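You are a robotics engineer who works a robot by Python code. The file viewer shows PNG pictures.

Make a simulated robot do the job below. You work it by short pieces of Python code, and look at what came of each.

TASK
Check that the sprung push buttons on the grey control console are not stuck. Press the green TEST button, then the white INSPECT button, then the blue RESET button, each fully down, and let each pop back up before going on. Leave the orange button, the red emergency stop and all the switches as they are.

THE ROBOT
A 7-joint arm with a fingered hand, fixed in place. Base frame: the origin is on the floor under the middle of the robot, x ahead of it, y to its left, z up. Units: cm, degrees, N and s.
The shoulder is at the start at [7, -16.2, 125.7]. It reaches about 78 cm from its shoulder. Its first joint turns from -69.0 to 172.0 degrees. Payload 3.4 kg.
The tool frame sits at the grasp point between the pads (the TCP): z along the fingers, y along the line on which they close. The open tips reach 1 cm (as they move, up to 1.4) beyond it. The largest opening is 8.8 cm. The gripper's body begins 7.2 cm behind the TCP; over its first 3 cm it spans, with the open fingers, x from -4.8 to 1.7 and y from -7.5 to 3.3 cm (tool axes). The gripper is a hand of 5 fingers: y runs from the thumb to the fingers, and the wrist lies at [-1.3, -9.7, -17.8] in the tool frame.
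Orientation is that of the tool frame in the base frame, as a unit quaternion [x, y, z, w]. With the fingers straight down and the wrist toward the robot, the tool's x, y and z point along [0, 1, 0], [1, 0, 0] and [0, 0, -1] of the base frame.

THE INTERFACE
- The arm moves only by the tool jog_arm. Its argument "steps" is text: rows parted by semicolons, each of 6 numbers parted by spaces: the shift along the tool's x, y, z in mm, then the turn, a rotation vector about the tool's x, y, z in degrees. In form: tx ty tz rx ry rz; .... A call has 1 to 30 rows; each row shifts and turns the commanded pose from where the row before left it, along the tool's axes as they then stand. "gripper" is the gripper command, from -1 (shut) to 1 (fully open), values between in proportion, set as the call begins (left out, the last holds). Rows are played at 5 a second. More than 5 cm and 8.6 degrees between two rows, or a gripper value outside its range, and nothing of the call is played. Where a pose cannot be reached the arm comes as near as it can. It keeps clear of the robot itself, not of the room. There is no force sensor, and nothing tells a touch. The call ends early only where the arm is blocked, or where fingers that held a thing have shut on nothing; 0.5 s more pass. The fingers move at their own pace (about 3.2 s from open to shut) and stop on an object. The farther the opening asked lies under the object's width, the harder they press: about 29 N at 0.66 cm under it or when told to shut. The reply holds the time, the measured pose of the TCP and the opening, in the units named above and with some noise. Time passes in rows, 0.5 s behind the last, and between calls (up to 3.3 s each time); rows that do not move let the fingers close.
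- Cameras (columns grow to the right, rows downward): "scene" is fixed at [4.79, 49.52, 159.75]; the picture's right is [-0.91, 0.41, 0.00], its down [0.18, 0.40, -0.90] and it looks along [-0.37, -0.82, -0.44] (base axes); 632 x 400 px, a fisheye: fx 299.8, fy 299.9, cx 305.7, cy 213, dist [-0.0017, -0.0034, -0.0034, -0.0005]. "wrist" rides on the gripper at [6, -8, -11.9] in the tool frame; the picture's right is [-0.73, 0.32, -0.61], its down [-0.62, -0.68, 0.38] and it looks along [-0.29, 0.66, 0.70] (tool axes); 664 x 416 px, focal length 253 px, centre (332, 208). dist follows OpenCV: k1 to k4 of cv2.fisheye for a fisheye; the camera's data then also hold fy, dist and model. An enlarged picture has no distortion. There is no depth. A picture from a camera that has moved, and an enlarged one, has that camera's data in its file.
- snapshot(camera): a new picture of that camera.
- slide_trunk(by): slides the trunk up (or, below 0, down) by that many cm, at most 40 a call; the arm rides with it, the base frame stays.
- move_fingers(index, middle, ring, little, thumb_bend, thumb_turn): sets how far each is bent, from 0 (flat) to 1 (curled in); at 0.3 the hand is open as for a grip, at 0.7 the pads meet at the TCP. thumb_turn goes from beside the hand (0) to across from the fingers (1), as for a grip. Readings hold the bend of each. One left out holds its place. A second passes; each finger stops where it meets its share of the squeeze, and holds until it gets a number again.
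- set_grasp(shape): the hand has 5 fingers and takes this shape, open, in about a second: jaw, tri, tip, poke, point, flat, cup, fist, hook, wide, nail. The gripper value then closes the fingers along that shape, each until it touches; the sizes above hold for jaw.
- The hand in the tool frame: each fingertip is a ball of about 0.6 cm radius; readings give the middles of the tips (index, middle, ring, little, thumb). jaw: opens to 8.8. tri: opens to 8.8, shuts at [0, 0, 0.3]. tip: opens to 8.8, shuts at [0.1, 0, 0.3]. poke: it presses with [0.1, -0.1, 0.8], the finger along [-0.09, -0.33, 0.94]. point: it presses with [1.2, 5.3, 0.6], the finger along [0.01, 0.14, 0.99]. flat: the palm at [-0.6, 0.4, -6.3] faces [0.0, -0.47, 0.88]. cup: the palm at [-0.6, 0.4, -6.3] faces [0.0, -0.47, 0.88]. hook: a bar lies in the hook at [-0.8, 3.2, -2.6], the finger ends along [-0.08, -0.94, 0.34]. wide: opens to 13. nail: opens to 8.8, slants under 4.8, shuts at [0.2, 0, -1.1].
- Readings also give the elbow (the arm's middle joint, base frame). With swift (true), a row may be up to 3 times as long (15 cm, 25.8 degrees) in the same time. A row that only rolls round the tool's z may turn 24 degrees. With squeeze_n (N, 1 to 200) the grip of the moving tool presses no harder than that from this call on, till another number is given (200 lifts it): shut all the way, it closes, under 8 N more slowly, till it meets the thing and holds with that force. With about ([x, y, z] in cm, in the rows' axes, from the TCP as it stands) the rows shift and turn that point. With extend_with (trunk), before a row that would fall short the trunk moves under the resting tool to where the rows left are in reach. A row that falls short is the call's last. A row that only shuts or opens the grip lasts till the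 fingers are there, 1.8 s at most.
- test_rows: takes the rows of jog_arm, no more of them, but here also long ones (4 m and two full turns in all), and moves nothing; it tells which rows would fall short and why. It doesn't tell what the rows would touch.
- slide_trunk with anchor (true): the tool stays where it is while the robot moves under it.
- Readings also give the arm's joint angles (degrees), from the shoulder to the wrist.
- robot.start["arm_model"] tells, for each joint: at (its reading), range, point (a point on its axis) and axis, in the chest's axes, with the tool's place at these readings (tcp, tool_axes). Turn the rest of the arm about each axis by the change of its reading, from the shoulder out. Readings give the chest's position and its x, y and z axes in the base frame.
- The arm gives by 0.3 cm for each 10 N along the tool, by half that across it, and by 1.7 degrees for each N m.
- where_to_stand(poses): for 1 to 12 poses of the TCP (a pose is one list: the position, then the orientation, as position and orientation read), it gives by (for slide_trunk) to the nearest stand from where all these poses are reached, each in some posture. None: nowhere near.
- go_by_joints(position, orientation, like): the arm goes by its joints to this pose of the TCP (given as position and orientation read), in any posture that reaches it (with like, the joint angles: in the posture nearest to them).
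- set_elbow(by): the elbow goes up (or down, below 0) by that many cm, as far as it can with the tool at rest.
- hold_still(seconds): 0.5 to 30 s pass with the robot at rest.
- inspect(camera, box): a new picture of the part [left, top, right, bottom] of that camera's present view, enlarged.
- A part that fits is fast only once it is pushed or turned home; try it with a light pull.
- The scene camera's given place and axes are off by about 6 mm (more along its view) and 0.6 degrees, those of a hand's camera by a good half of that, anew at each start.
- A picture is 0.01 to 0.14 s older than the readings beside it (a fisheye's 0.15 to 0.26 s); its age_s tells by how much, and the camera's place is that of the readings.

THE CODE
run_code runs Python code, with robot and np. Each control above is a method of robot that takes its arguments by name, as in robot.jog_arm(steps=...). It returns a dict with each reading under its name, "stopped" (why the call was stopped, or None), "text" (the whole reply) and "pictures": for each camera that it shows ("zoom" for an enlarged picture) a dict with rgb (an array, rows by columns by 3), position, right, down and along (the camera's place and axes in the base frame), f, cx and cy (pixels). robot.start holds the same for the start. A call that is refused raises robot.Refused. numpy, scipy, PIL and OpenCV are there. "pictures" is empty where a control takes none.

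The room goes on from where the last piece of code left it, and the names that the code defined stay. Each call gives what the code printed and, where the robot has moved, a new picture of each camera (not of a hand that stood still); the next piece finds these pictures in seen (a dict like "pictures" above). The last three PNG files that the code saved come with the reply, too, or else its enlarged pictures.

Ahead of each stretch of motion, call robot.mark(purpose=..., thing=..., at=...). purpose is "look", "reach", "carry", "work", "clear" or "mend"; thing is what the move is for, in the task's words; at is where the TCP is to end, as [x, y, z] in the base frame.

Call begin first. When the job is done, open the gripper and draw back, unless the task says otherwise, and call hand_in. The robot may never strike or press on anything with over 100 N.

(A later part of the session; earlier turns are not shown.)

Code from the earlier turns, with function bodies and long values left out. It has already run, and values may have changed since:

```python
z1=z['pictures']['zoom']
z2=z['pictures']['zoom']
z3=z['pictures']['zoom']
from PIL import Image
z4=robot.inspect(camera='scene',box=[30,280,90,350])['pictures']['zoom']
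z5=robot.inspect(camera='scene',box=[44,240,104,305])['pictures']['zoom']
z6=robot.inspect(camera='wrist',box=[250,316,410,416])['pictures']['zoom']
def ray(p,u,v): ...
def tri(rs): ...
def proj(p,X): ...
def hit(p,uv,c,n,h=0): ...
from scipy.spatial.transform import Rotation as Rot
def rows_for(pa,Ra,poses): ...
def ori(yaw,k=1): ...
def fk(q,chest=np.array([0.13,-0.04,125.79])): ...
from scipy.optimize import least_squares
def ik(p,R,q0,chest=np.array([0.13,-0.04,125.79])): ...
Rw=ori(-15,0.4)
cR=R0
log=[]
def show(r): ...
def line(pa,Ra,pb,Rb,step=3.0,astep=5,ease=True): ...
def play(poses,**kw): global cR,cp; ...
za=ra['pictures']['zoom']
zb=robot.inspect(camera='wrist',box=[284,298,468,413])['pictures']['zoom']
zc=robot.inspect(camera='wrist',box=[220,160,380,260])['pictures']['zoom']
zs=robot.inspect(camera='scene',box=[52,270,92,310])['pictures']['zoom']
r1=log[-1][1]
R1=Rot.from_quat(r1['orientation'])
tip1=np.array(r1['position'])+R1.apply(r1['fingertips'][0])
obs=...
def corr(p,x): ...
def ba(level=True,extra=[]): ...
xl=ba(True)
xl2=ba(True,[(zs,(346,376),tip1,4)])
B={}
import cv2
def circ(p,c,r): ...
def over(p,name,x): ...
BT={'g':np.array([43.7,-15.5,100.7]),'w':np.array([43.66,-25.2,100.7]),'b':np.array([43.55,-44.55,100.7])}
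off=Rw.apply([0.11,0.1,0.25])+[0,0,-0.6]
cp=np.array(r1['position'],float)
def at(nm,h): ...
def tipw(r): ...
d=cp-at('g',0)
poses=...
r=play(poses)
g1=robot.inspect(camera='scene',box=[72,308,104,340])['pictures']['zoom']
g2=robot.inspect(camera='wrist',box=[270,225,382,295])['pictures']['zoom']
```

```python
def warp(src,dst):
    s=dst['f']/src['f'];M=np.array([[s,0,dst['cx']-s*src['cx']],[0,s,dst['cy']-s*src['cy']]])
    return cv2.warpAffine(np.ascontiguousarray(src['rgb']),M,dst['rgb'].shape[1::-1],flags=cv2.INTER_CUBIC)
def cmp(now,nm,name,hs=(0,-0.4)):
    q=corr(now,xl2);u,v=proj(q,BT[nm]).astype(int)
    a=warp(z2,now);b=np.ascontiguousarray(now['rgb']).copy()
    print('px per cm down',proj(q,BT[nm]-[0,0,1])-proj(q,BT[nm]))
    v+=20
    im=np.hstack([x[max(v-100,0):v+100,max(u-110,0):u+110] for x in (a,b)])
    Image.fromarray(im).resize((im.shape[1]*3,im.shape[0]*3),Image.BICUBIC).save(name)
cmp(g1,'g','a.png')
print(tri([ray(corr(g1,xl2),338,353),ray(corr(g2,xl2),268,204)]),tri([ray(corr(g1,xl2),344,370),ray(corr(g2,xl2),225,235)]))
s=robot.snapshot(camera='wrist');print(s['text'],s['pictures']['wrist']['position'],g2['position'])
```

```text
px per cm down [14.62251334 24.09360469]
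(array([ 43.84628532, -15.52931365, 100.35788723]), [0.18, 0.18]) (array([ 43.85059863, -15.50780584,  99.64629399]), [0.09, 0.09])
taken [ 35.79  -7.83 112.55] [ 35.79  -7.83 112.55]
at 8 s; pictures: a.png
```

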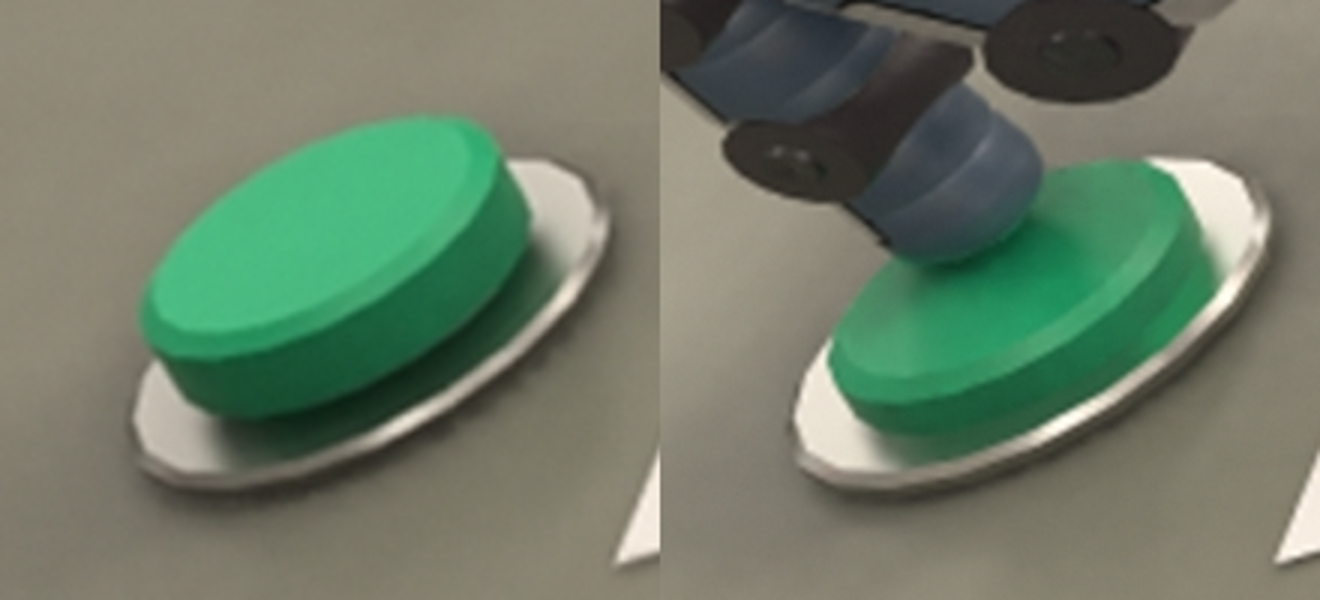

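```python
def hop(a,b,top,n):
    A=at(a,0);Bq=at(b,0)
    ps=[at(a,0.3),at(a,1.6)]
    for i in range(1,n+1):
        t=i/n;s=3*t*t-2*t**3
        ps.append(A+(Bq-A)*s+[0,0,2.6+0.4*t+(top-2.8)*np.sin(np.pi*t)])
    return [(p,Rw) for p in ps]
ps=hop('g','w',4.5,6)
print(robot.test_rows(steps=rows_for(cp,cR,ps+[(at('w',-1),Rw)]+hop('w','b',5.5,9)+[(at('b',-1),Rw)]))['text'])
robot.mark(purpose='reach',thing='white INSPECT button',at=at('w',3).round(2).tolist())
r=play(ps);print(tipw(r))
g3=robot.inspect(camera='scene',box=[72,308,104,340])['pictures']['zoom'];cmp(g3,'g','a.png')
w2=robot.inspect(camera='scene',box=[72,286,108,322])['pictures']['zoom'];Image.fromarray(w2['rgb']).save('b.png')
print(proj(corr(w2,xl2),tipw(r)))
```

```text
every row is in reach
fingertips at the last pose, as now bent (base frame): [[43.6, -44.5, 100.3], [42.5, -45.3, 104.4], [41.8, -46.5, 104.9], [41.3, -47.5, 105.4], [42.9, -44.1, 103.8]]
cmd [ 43.5  -25.28 104.53]
{'t': 9.5, 'stopped': None, 'position': [43.65, -25.36, 104.36], 'orientation': [0.79, 0.609, 0.053, 0.041], 'bend': [0.71, 0.93, 0.95, 0.96, 1.0, 1.0], 'fingertips': [[0.17, 0.02, 0.28], [-0.68, -0.32, -3.94], [-2.08, -0.54, -4.6], [-3.02, -0.73, -5.23], [0.39, -0.3, -3.46]], 'joint angles': [118.8, 71.1, -136.0, 138.0, -145.5, 67.8, -82.4], 'chest position': [0.12, -0.32, 125.71]}
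[ 43.74949542 -25.20074976 104.09085316]
px per cm down [14.62251334 24.09360469]
[323.99729602 240.4799282 ]
at 10 s; pictures: scene, wrist, a.png, b.png
```

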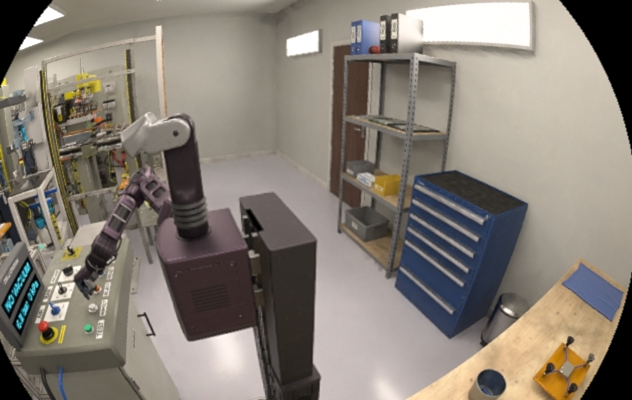

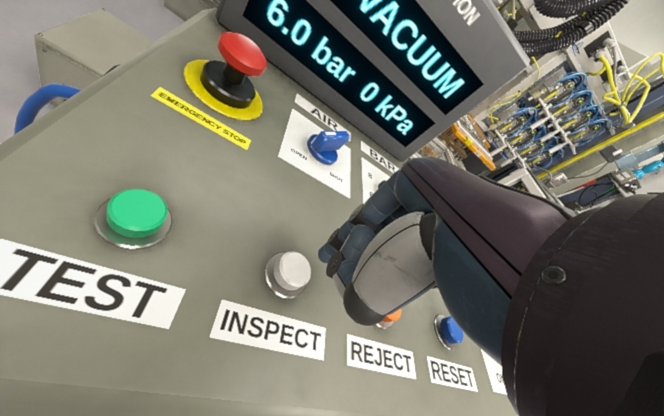

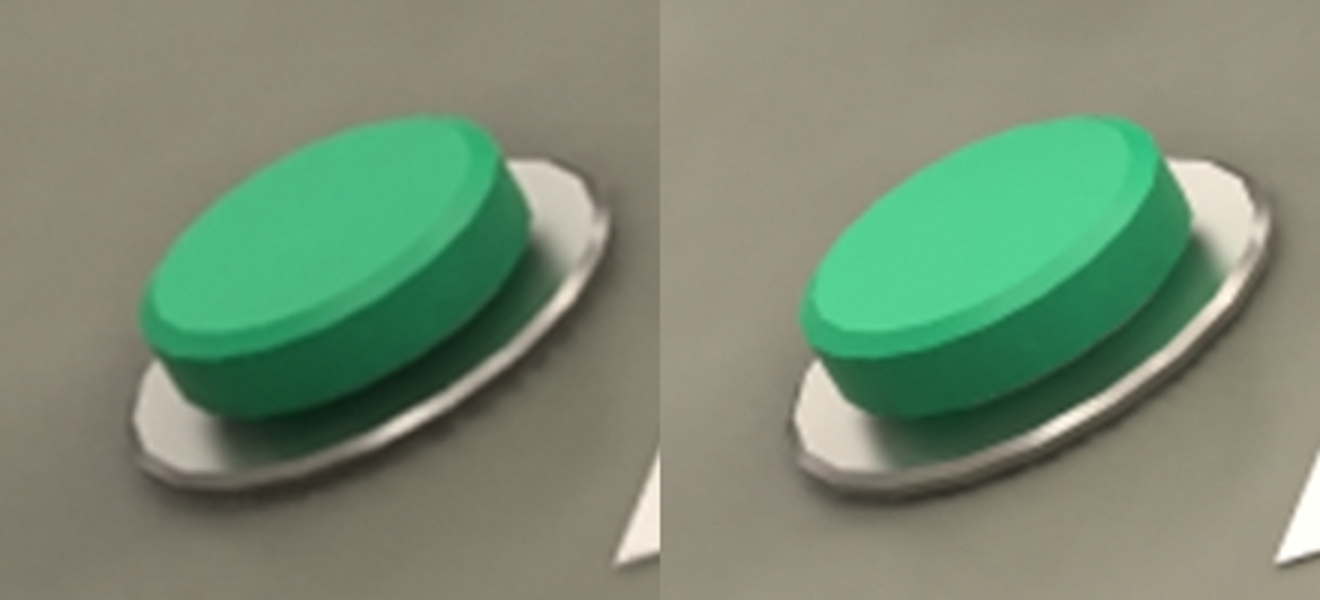

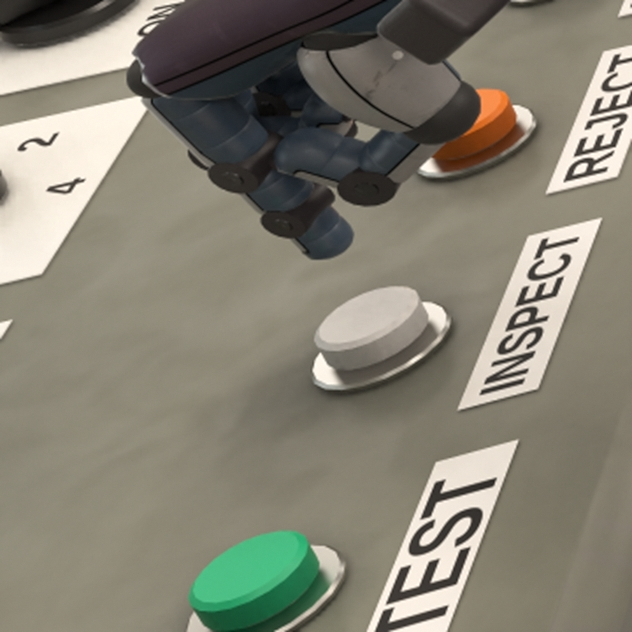

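```python
zd=robot.inspect(camera='wrist',box=[70,175,334,365])['pictures']['zoom']
ze=robot.inspect(camera='wrist',box=[310,295,494,410])['pictures']['zoom']
zf=robot.inspect(camera='wrist',box=[140,70,360,208])['pictures']['zoom']
for p in (zd,ze,zf):
    print([(i,proj(corr(p,xl2),np.r_[xy,xl2[12]]).round().tolist()) for i,xy in enumerate(xl2[15:].reshape(-1,2)) if (lambda u:0<u[0]<664 and 0<u[1]<416)(proj(corr(p,xl2),np.r_[xy,xl2[12]]))])
```

```text
[(5, [657.0, 54.0]), (18, [258.0, 344.0]), (19, [297.0, 257.0]), (20, [377.0, 278.0]), (21, [348.0, 361.0]), (22, [602.0, 412.0]), (23, [606.0, 341.0]), (24, [653.0, 354.0])]
[(22, [55.0, 246.0]), (23, [62.0, 129.0]), (24, [140.0, 150.0]), (25, [389.0, 312.0]), (26, [427.0, 227.0]), (27, [442.0, 320.0]), (28, [611.0, 356.0]), (29, [589.0, 273.0])]
[(0, [58.0, 52.0]), (1, [29.0, 77.0]), (2, [336.0, 215.0]), (3, [324.0, 243.0]), (4, [418.0, 262.0]), (5, [635.0, 390.0]), (14, [473.0, 72.0]), (15, [636.0, 219.0])]
at 10 s; pictures: 048_zoom.png, 049_zoom.png, 050_zoom.png
```

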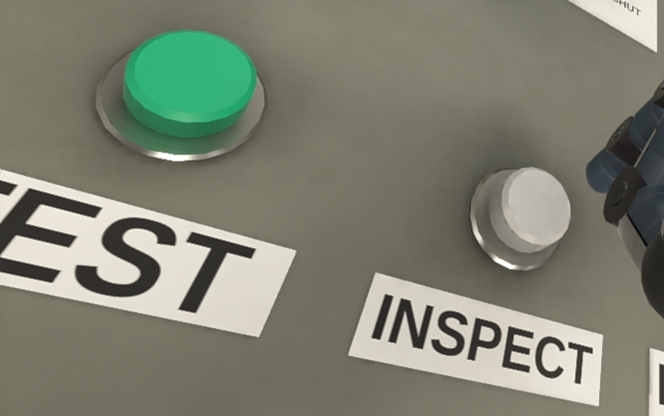

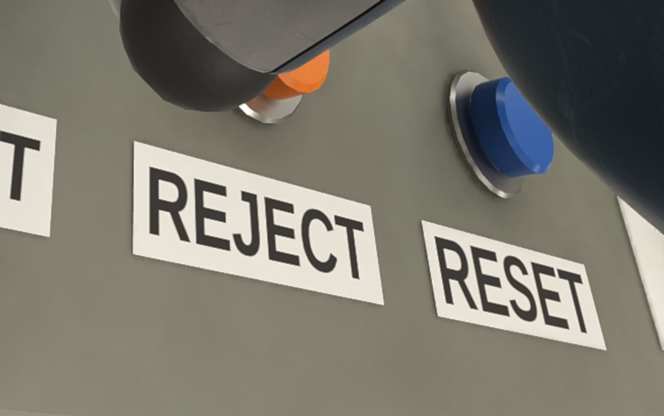

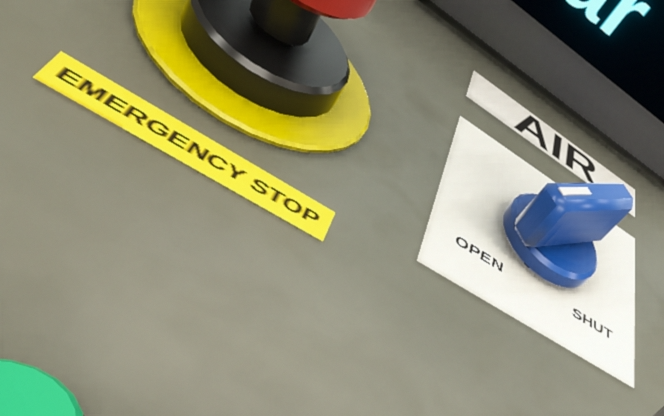

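```python
for p,dd in [(zd,{18:(260,337),19:(297,251),20:(376,273),21:(347,355),22:(599,406),23:(603,335)}),(ze,{24:(134,141),25:(384,305),26:(421,220),27:(437,315),28:(606,350),29:(584,265)}),(zf,{0:(61,51),1:(32,77),2:(336,212),3:(324,241),4:(417,260),5:(634,387),14:(474,70)})]:
    for i,uv in dd.items(): obs[i].append((p,uv))
tip2=tipw(log[-1][1]);tipg=tipw(log[-2][1])
xl3=ba(True,[(zs,(346,376),tip1,4),(w2,(331,239),tip2,4)])
x=xl3
print(tri([ray(corr(p,x),*uv) for p,uv in [(z2,(222,482)),(za,(357,100)),(zd,(191,70))]]))
print(tri([ray(corr(p,x),*uv) for p,uv in [(z2,(297,317)),(zb,(182,99)),(zd,(539,206))]]))
print(tri([ray(corr(p,x),*uv) for p,uv in [(z2,(411,74)),(zb,(582,213)),(ze,(530,122))]]))
print('tip proj in g1,g2',proj(corr(g1,x),tipg),proj(corr(g2,x),tipg))
print('cap proj',[ (h,proj(corr(g1,x),BT['g']+[0,0,h]).round(),proj(corr(g2,x),BT['g']+[0,0,h]).round()) for h in (0,-.5,-1)])
```

```text
[ 1.217 -0.242 -0.631 -0.143 -0.49  -0.797 -0.191 -0.105 -0.455  0.105
 -0.529 -0.105 99.671 -0.     0.   ] rms 0.71 sd z 0.15
(array([ 43.50432337, -14.94738998, 101.1240362 ]), [0.11, 0.07, 0.07])
(array([ 43.57427111, -24.68460706, 101.00937753]), [0.03, 0.05, 0.02])
(array([ 43.59856095, -43.66941381, 101.20342758]), [0.08, 0.03, 0.06])
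tip proj in g1,g2 [318.96285861 320.99204833] [332.03149227 190.73715758]
cap proj [(0, array([332., 336.]), array([299., 221.])), (-0.5, array([339., 348.]), array([272., 239.])), (-1, array([346., 360.]), array([246., 255.]))]
at 10 s; pictures: none, as the robot has not moved
```

```python
BT['w']=np.array([43.45,-24.7,100.7]);BT['b']=np.array([43.45,-43.85,100.7])
robot.mark(purpose='work',thing='white INSPECT button',at=at('w',-0.7).round(2).tolist())
d=cp-at('w',0)
poses=[(at('w',h)+np.r_[d[:2],0]*s,Rw) for h,s in [(2.3,.4),(1.5,0),(0.9,0),(0.45,0),(0.05,0),(-0.35,0),(-0.7,0)]]
r=play(poses);print(tipw(r))
w3=robot.inspect(camera='scene',box=[77,290,109,322])['pictures']['zoom'];cmp(w3,'w','a.png');Image.fromarray(w3['rgb']).save('b.png')
```

```text
cmd [ 43.29 -24.78 100.83]
{'t': 11.4, 'stopped': None, 'position': [43.44, -24.64, 101.63], 'orientation': [0.79, 0.609, 0.06, 0.046], 'bend': [0.71, 0.93, 0.95, 0.96, 1.0, 1.0], 'fingertips': [[0.23, -0.02, 0.14], [-0.68, -0.32, -3.94], [-2.08, -0.54, -4.6], [-3.02, -0.73, -5.23], [0.39, -0.3, -3.46]], 'joint angles': [105.2, 71.1, -127.9, 136.9, -152.8, 68.8, -80.1], 'chest position': [-0.17, -0.13, 125.72]}
[ 43.49983926 -24.41242836 101.49759754]
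px per cm down [12.39682632 23.0541063 ]
at 11 s; pictures: scene, wrist, a.png, b.png
```

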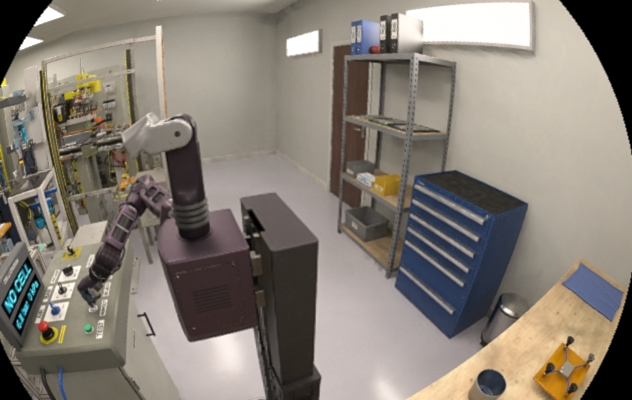

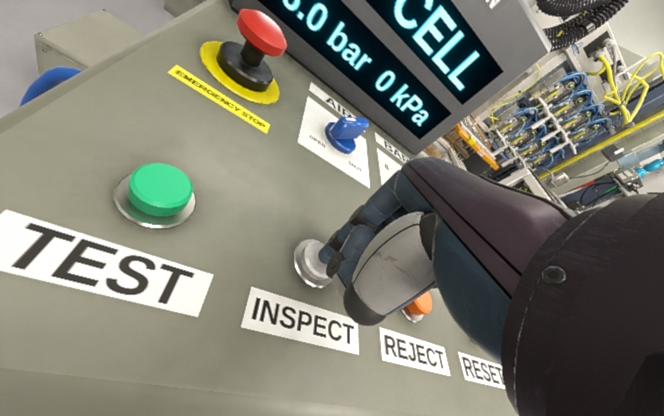

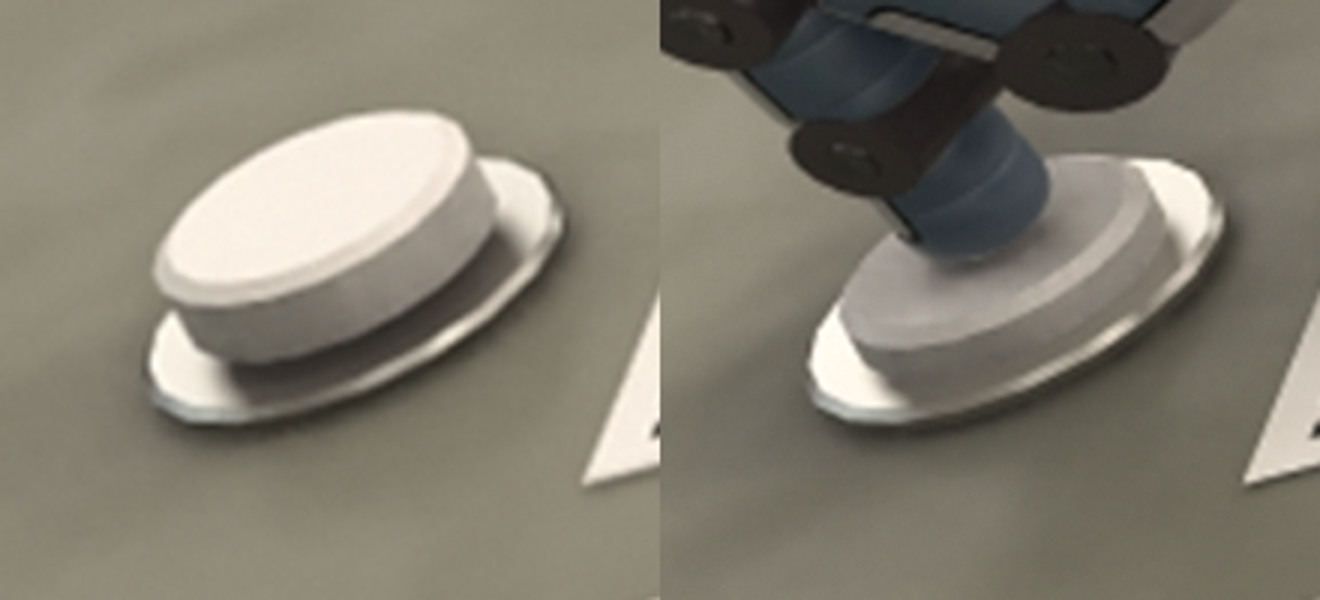

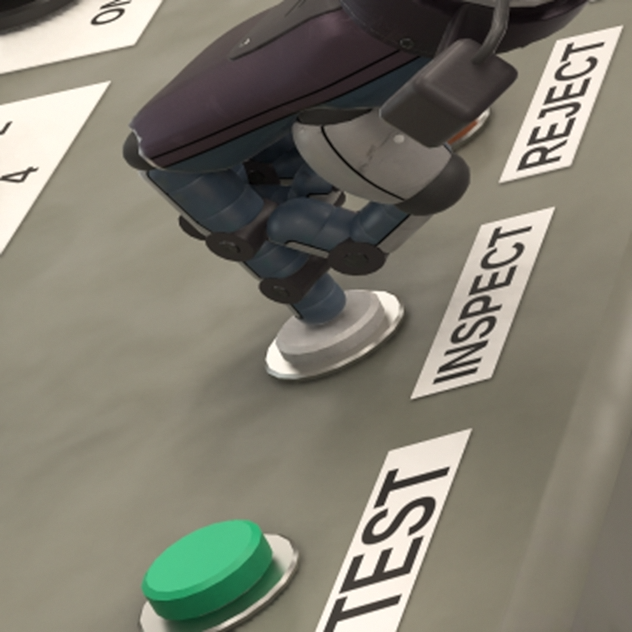

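```python
ps=hop('w','b',6.5,9)
t=robot.test_rows(steps=rows_for(cp,cR,ps+[(at('b',-1),Rw)]))['text'];print(t)
if t.startswith('every'):
    robot.mark(purpose='reach',thing='blue RESET button',at=at('b',3).round(2).tolist())
    r=play(ps);print(tipw(r))
    w4=robot.inspect(camera='scene',box=[77,290,109,322])['pictures']['zoom'];cmp(w4,'w','a.png')
    b1=robot.inspect(camera='scene',box=[80,246,118,284])['pictures']['zoom'];Image.fromarray(b1['rgb']).save('b.png')
    b2=robot.inspect(camera='wrist',box=[240,225,368,305])['pictures']['zoom'];Image.fromarray(b2['rgb']).save('c.png')
```

```text
every row is in reach
fingertips at the last pose, as now bent (base frame): [[43.5, -43.8, 100.3], [42.4, -44.6, 104.4], [41.7, -45.8, 104.9], [41.2, -46.8, 105.4], [42.8, -43.4, 103.8]]
cmd [ 43.29 -43.93 104.53]
{'t': 14.1, 'stopped': None, 'position': [43.41, -44.04, 104.38], 'orientation': [0.791, 0.609, 0.054, 0.04], 'bend': [0.71, 0.93, 0.95, 0.96, 1.0, 1.0], 'fingertips': [[0.18, 0.13, 0.29], [-0.68, -0.32, -3.94], [-2.08, -0.54, -4.6], [-3.02, -0.73, -5.23], [0.39, -0.3, -3.46]], 'joint angles': [111.9, 98.2, -118.8, 113.4, -123.1, 47.4, -136.4], 'chest position': [0.09, -0.32, 125.74]}
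[ 43.61899009 -43.89852847 104.11597548]
px per cm down [12.39682632 23.0541063 ]
at 14 s; pictures: scene, wrist, a.png, b.png, c.png
```

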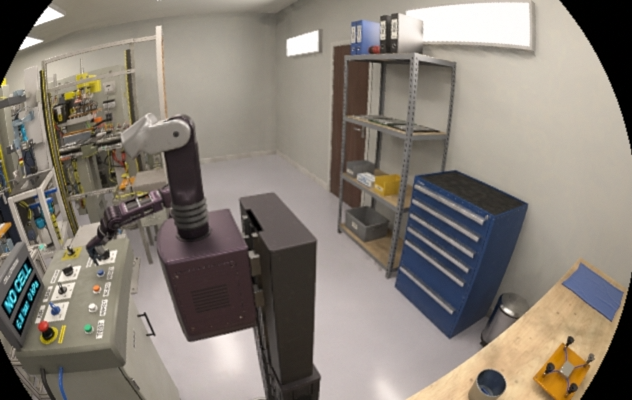

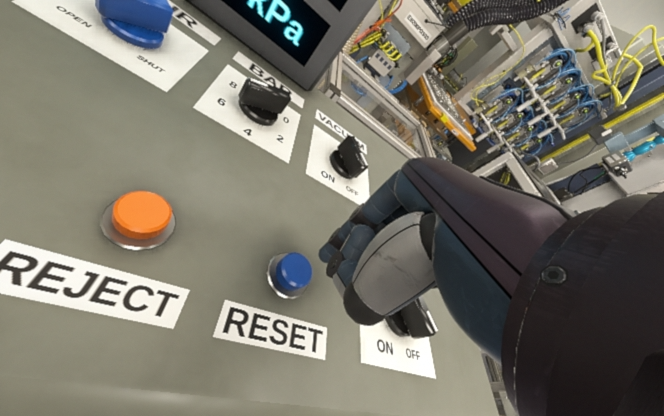

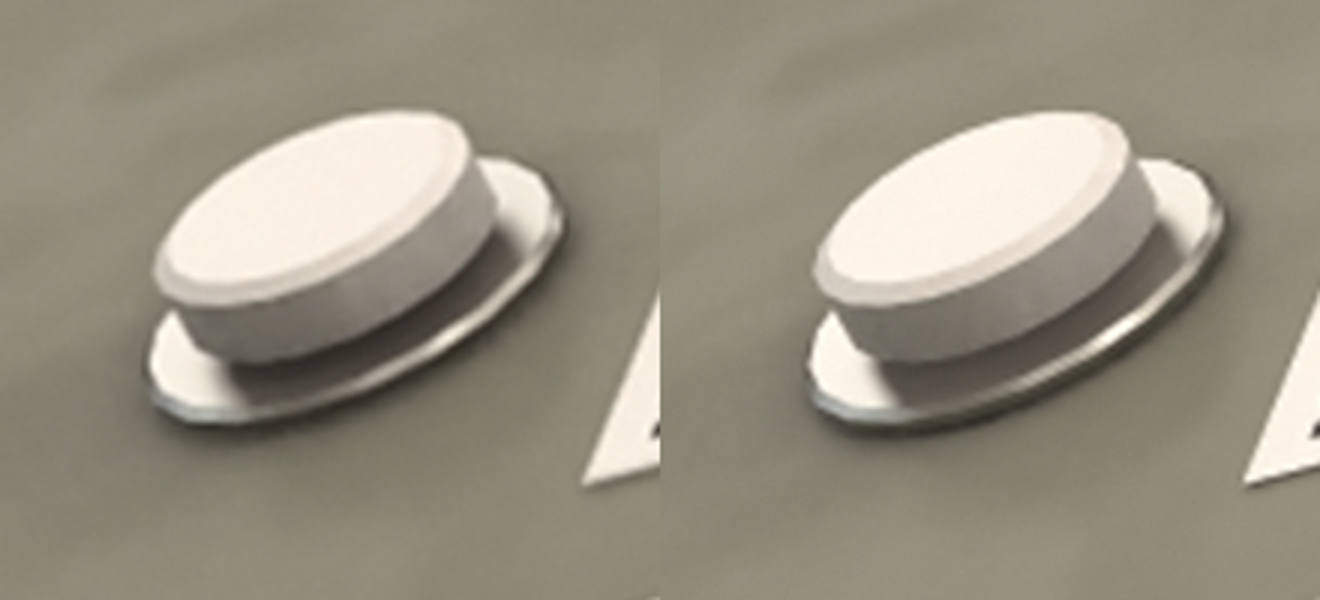

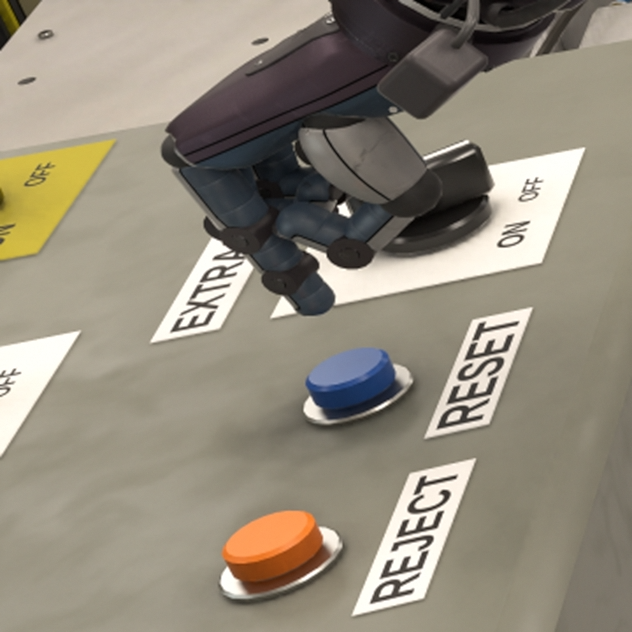

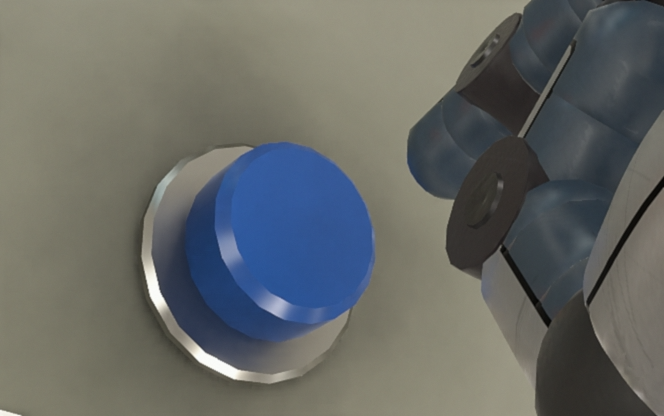

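```python
BT['b']=np.array([43.2,-43.4,100.7])
robot.mark(purpose='work',thing='blue RESET button',at=at('b',-0.7).round(2).tolist())
d=cp-at('b',0)
poses=[(at('b',h)+np.r_[d[:2],0]*s,Rw) for h,s in [(2.3,.4),(1.5,0),(0.9,0),(0.45,0),(0.05,0),(-0.35,0),(-0.7,0)]]
r=play(poses);print(tipw(r))
b3=robot.inspect(camera='scene',box=[85,255,117,287])['pictures']['zoom'];cmp(b3,'b','a.png');Image.fromarray(b3['rgb']).save('b.png')
```

```text
cmd [ 43.04 -43.48 100.83]
{'t': 15.7, 'stopped': None, 'position': [43.24, -43.43, 101.76], 'orientation': [0.79, 0.609, 0.06, 0.047], 'bend': [0.71, 0.93, 0.95, 0.96, 1.0, 1.0], 'fingertips': [[0.14, -0.05, 0.34], [-0.68, -0.32, -3.94], [-2.08, -0.54, -4.6], [-3.02, -0.73, -5.23], [0.39, -0.3, -3.46]], 'joint angles': [108.5, 97.3, -122.6, 113.5, -130.6, 41.6, -129.2], 'chest position': [-0.29, -0.14, 125.62]}
[ 43.27909168 -43.28228699 101.42183923]
px per cm down [ 9.40705847 20.86956764]
at 16 s; pictures: scene, wrist, a.png, b.png
```

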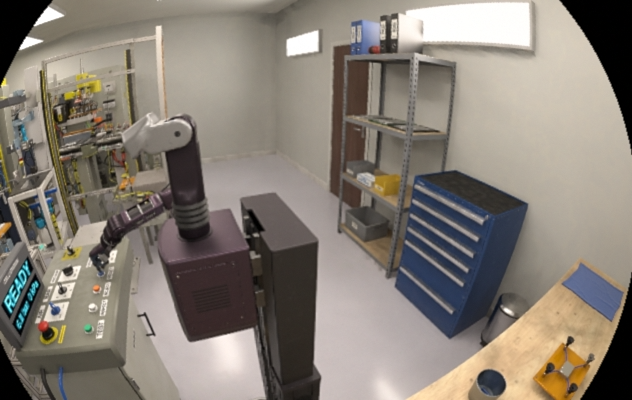

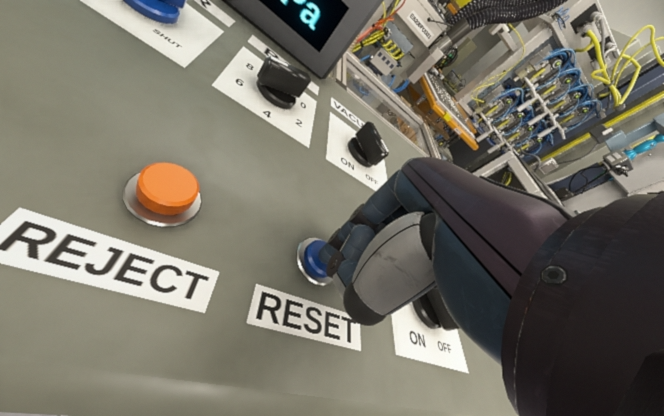

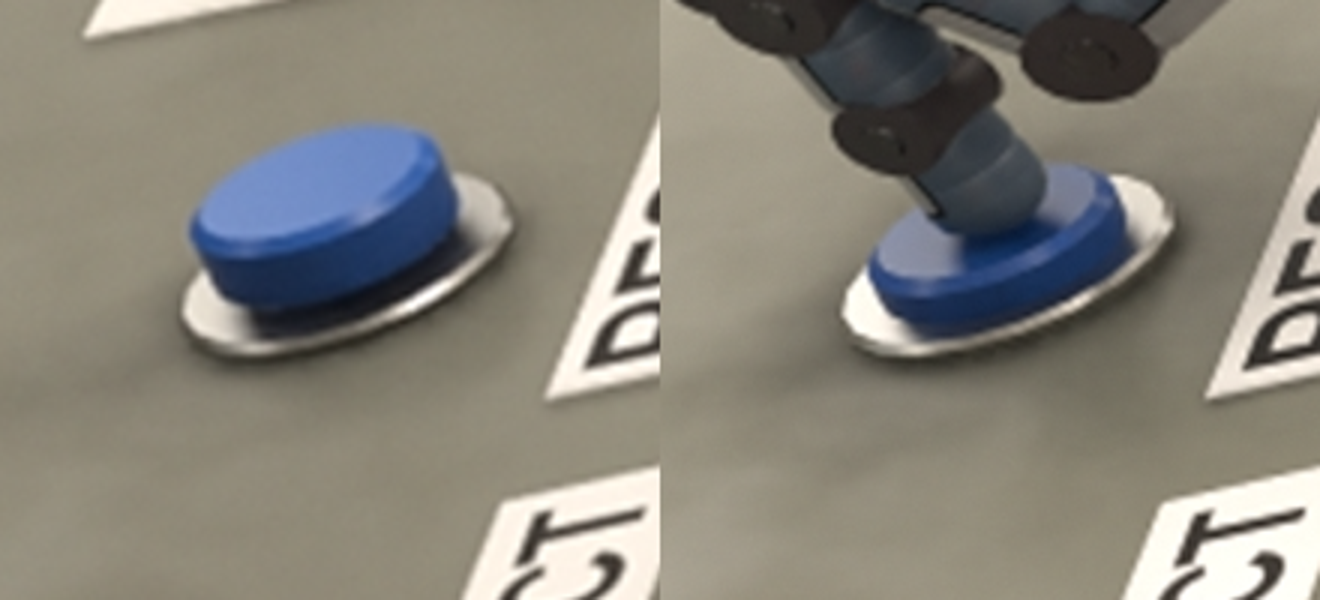

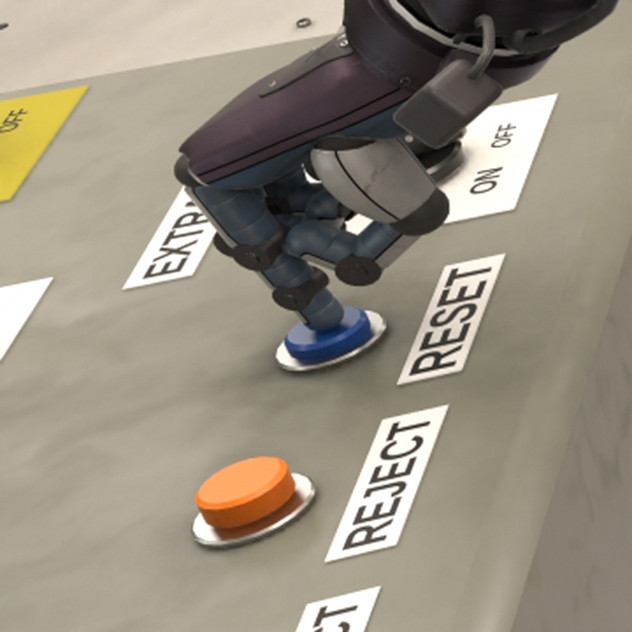

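```python
end=cp+[0,0,20]
ps=line(cp,cR,end,Rw,step=3.5)
t=robot.test_rows(steps=rows_for(cp,cR,ps))['text'];print(t)
if t.startswith('every'):
    robot.mark(purpose='clear',thing='blue RESET button',at=end.round(2).tolist())
    r=play(ps,gripper=1)
    r=robot.set_grasp(shape='jaw');show(r)
    for nm,old,box in [('a',z2,[74,262,122,342]),('b',z4,[30,280,90,350]),('c',z1,[10,230,150,370])]:
        n_=robot.inspect(camera='scene',box=box)['pictures']['zoom']
        Image.fromarray(np.hstack([old['rgb'],n_['rgb']])).save(nm+'.png')
```

```text
every row is in reach
fingertips at the last pose, as now bent (base frame): [[43.3, -43.3, 120.5], [42.2, -44.0, 124.7], [41.5, -45.3, 125.2], [41.1, -46.3, 125.7], [42.6, -42.9, 124.1]]
cmd [ 43.04 -43.48 120.83]
{'t': 18.0, 'stopped': None, 'position': [43.16, -43.44, 120.89], 'orientation': [0.791, 0.608, 0.053, 0.042], 'bend': [0.71, 0.93, 0.95, 0.96, 1.0, 1.0], 'fingertips': [[0.14, -0.05, 0.34], [-0.68, -0.32, -3.94], [-2.08, -0.54, -4.6], [-3.02, -0.73, -5.23], [0.39, -0.3, -3.46]], 'joint angles': [117.6, 93.4, -91.7, 111.4, -104.5, 76.0, -147.0], 'chest position': [-0.05, -0.24, 125.5]}
{'t': 18.9, 'stopped': None, 'position': [43.04, -43.47, 120.82], 'orientation': [0.791, 0.608, 0.053, 0.042], 'bend': [0.32, 0.36, 0.35, 0.4, 0.35, 0.98], 'fingertips': [[0.39, 4.67, 0.28], [-0.93, 4.3, 0.38], [-2.41, 4.4, 0.25], [-3.57, 4.1, -1.32], [-0.02, -4.68, 0.19]], 'joint angles': [117.6, 93.3, -91.6, 111.2, -104.4, 76.0, -147.2], 'chest position': [-0.05, -0.24, 125.5]}
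at 19 s; pictures: scene, wrist, a.png, b.png, c.png
```

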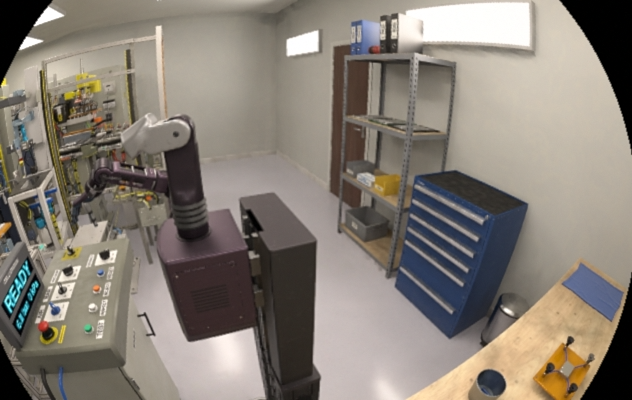

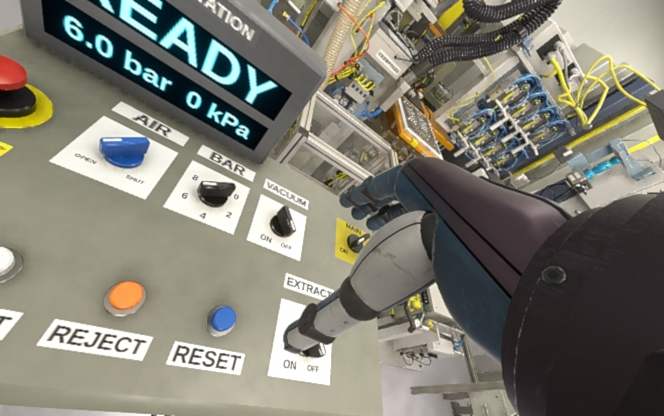

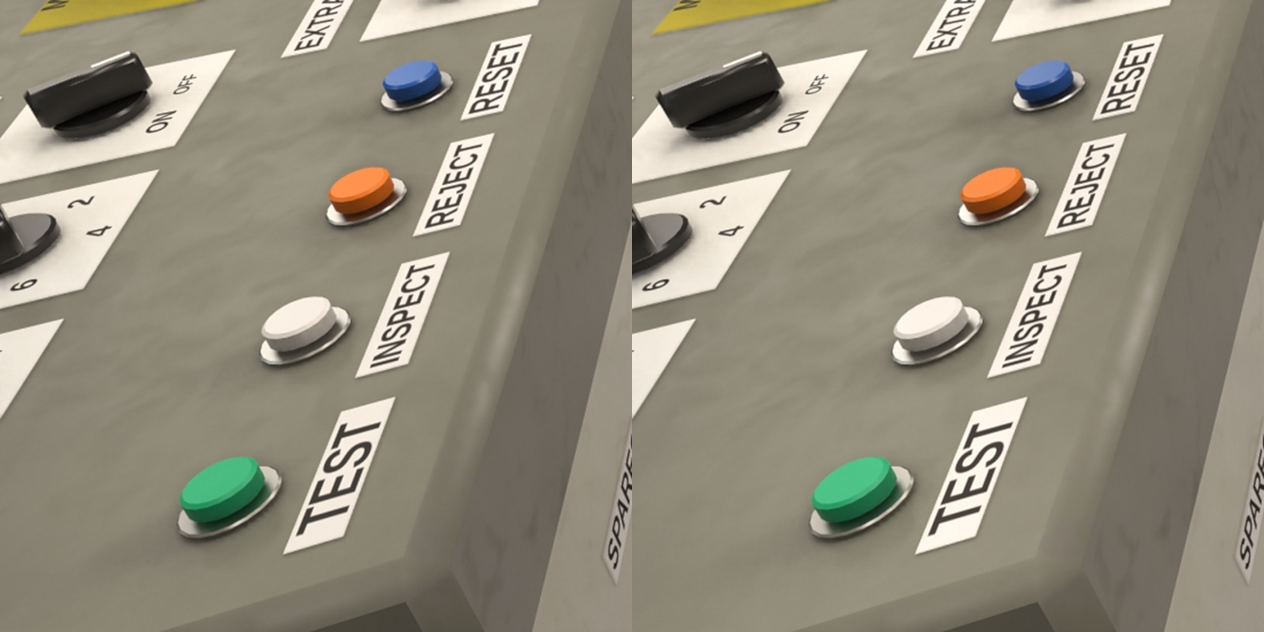

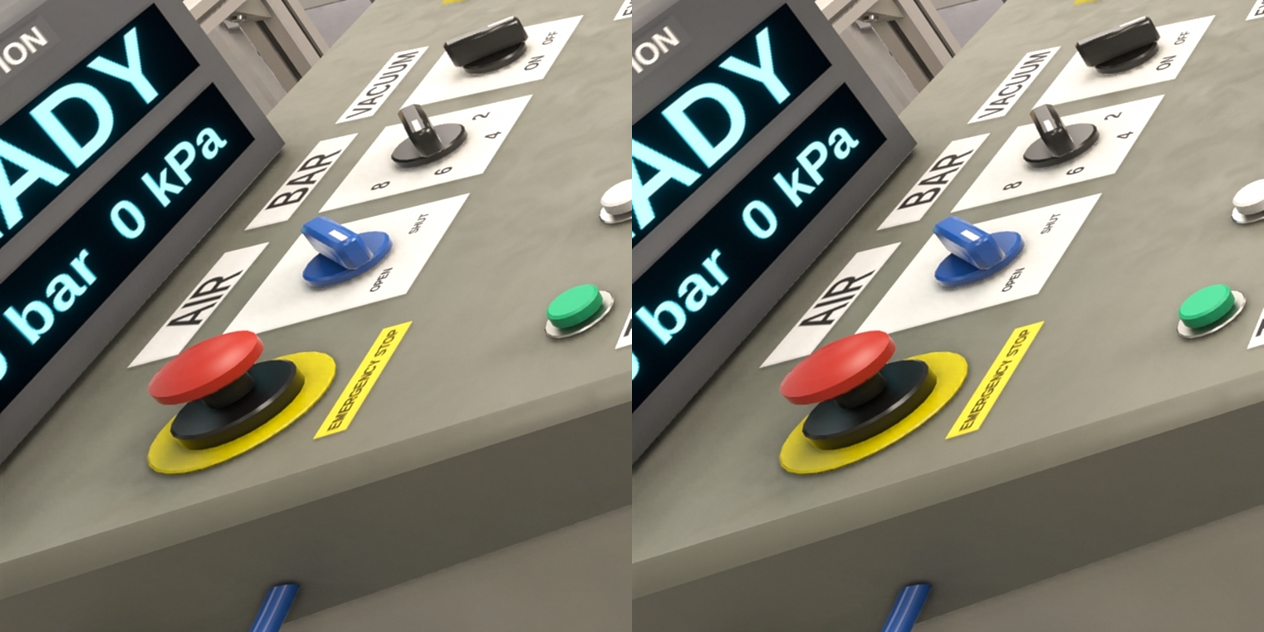

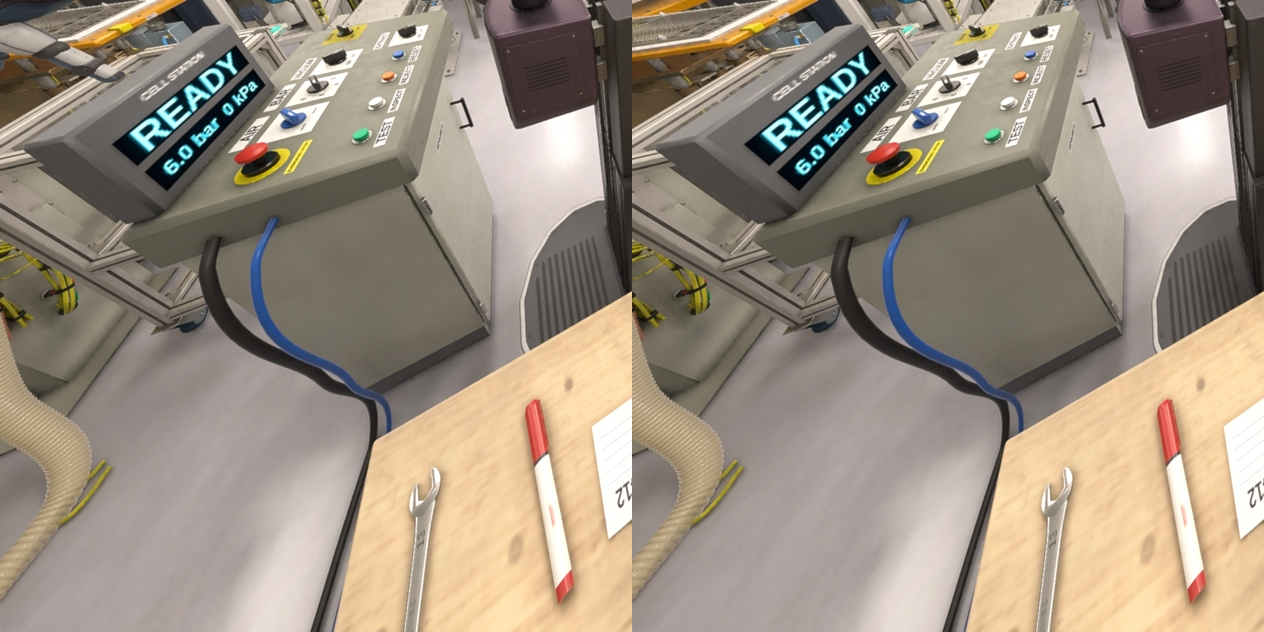

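Request:
hand_in()

```text
Handed in.
```

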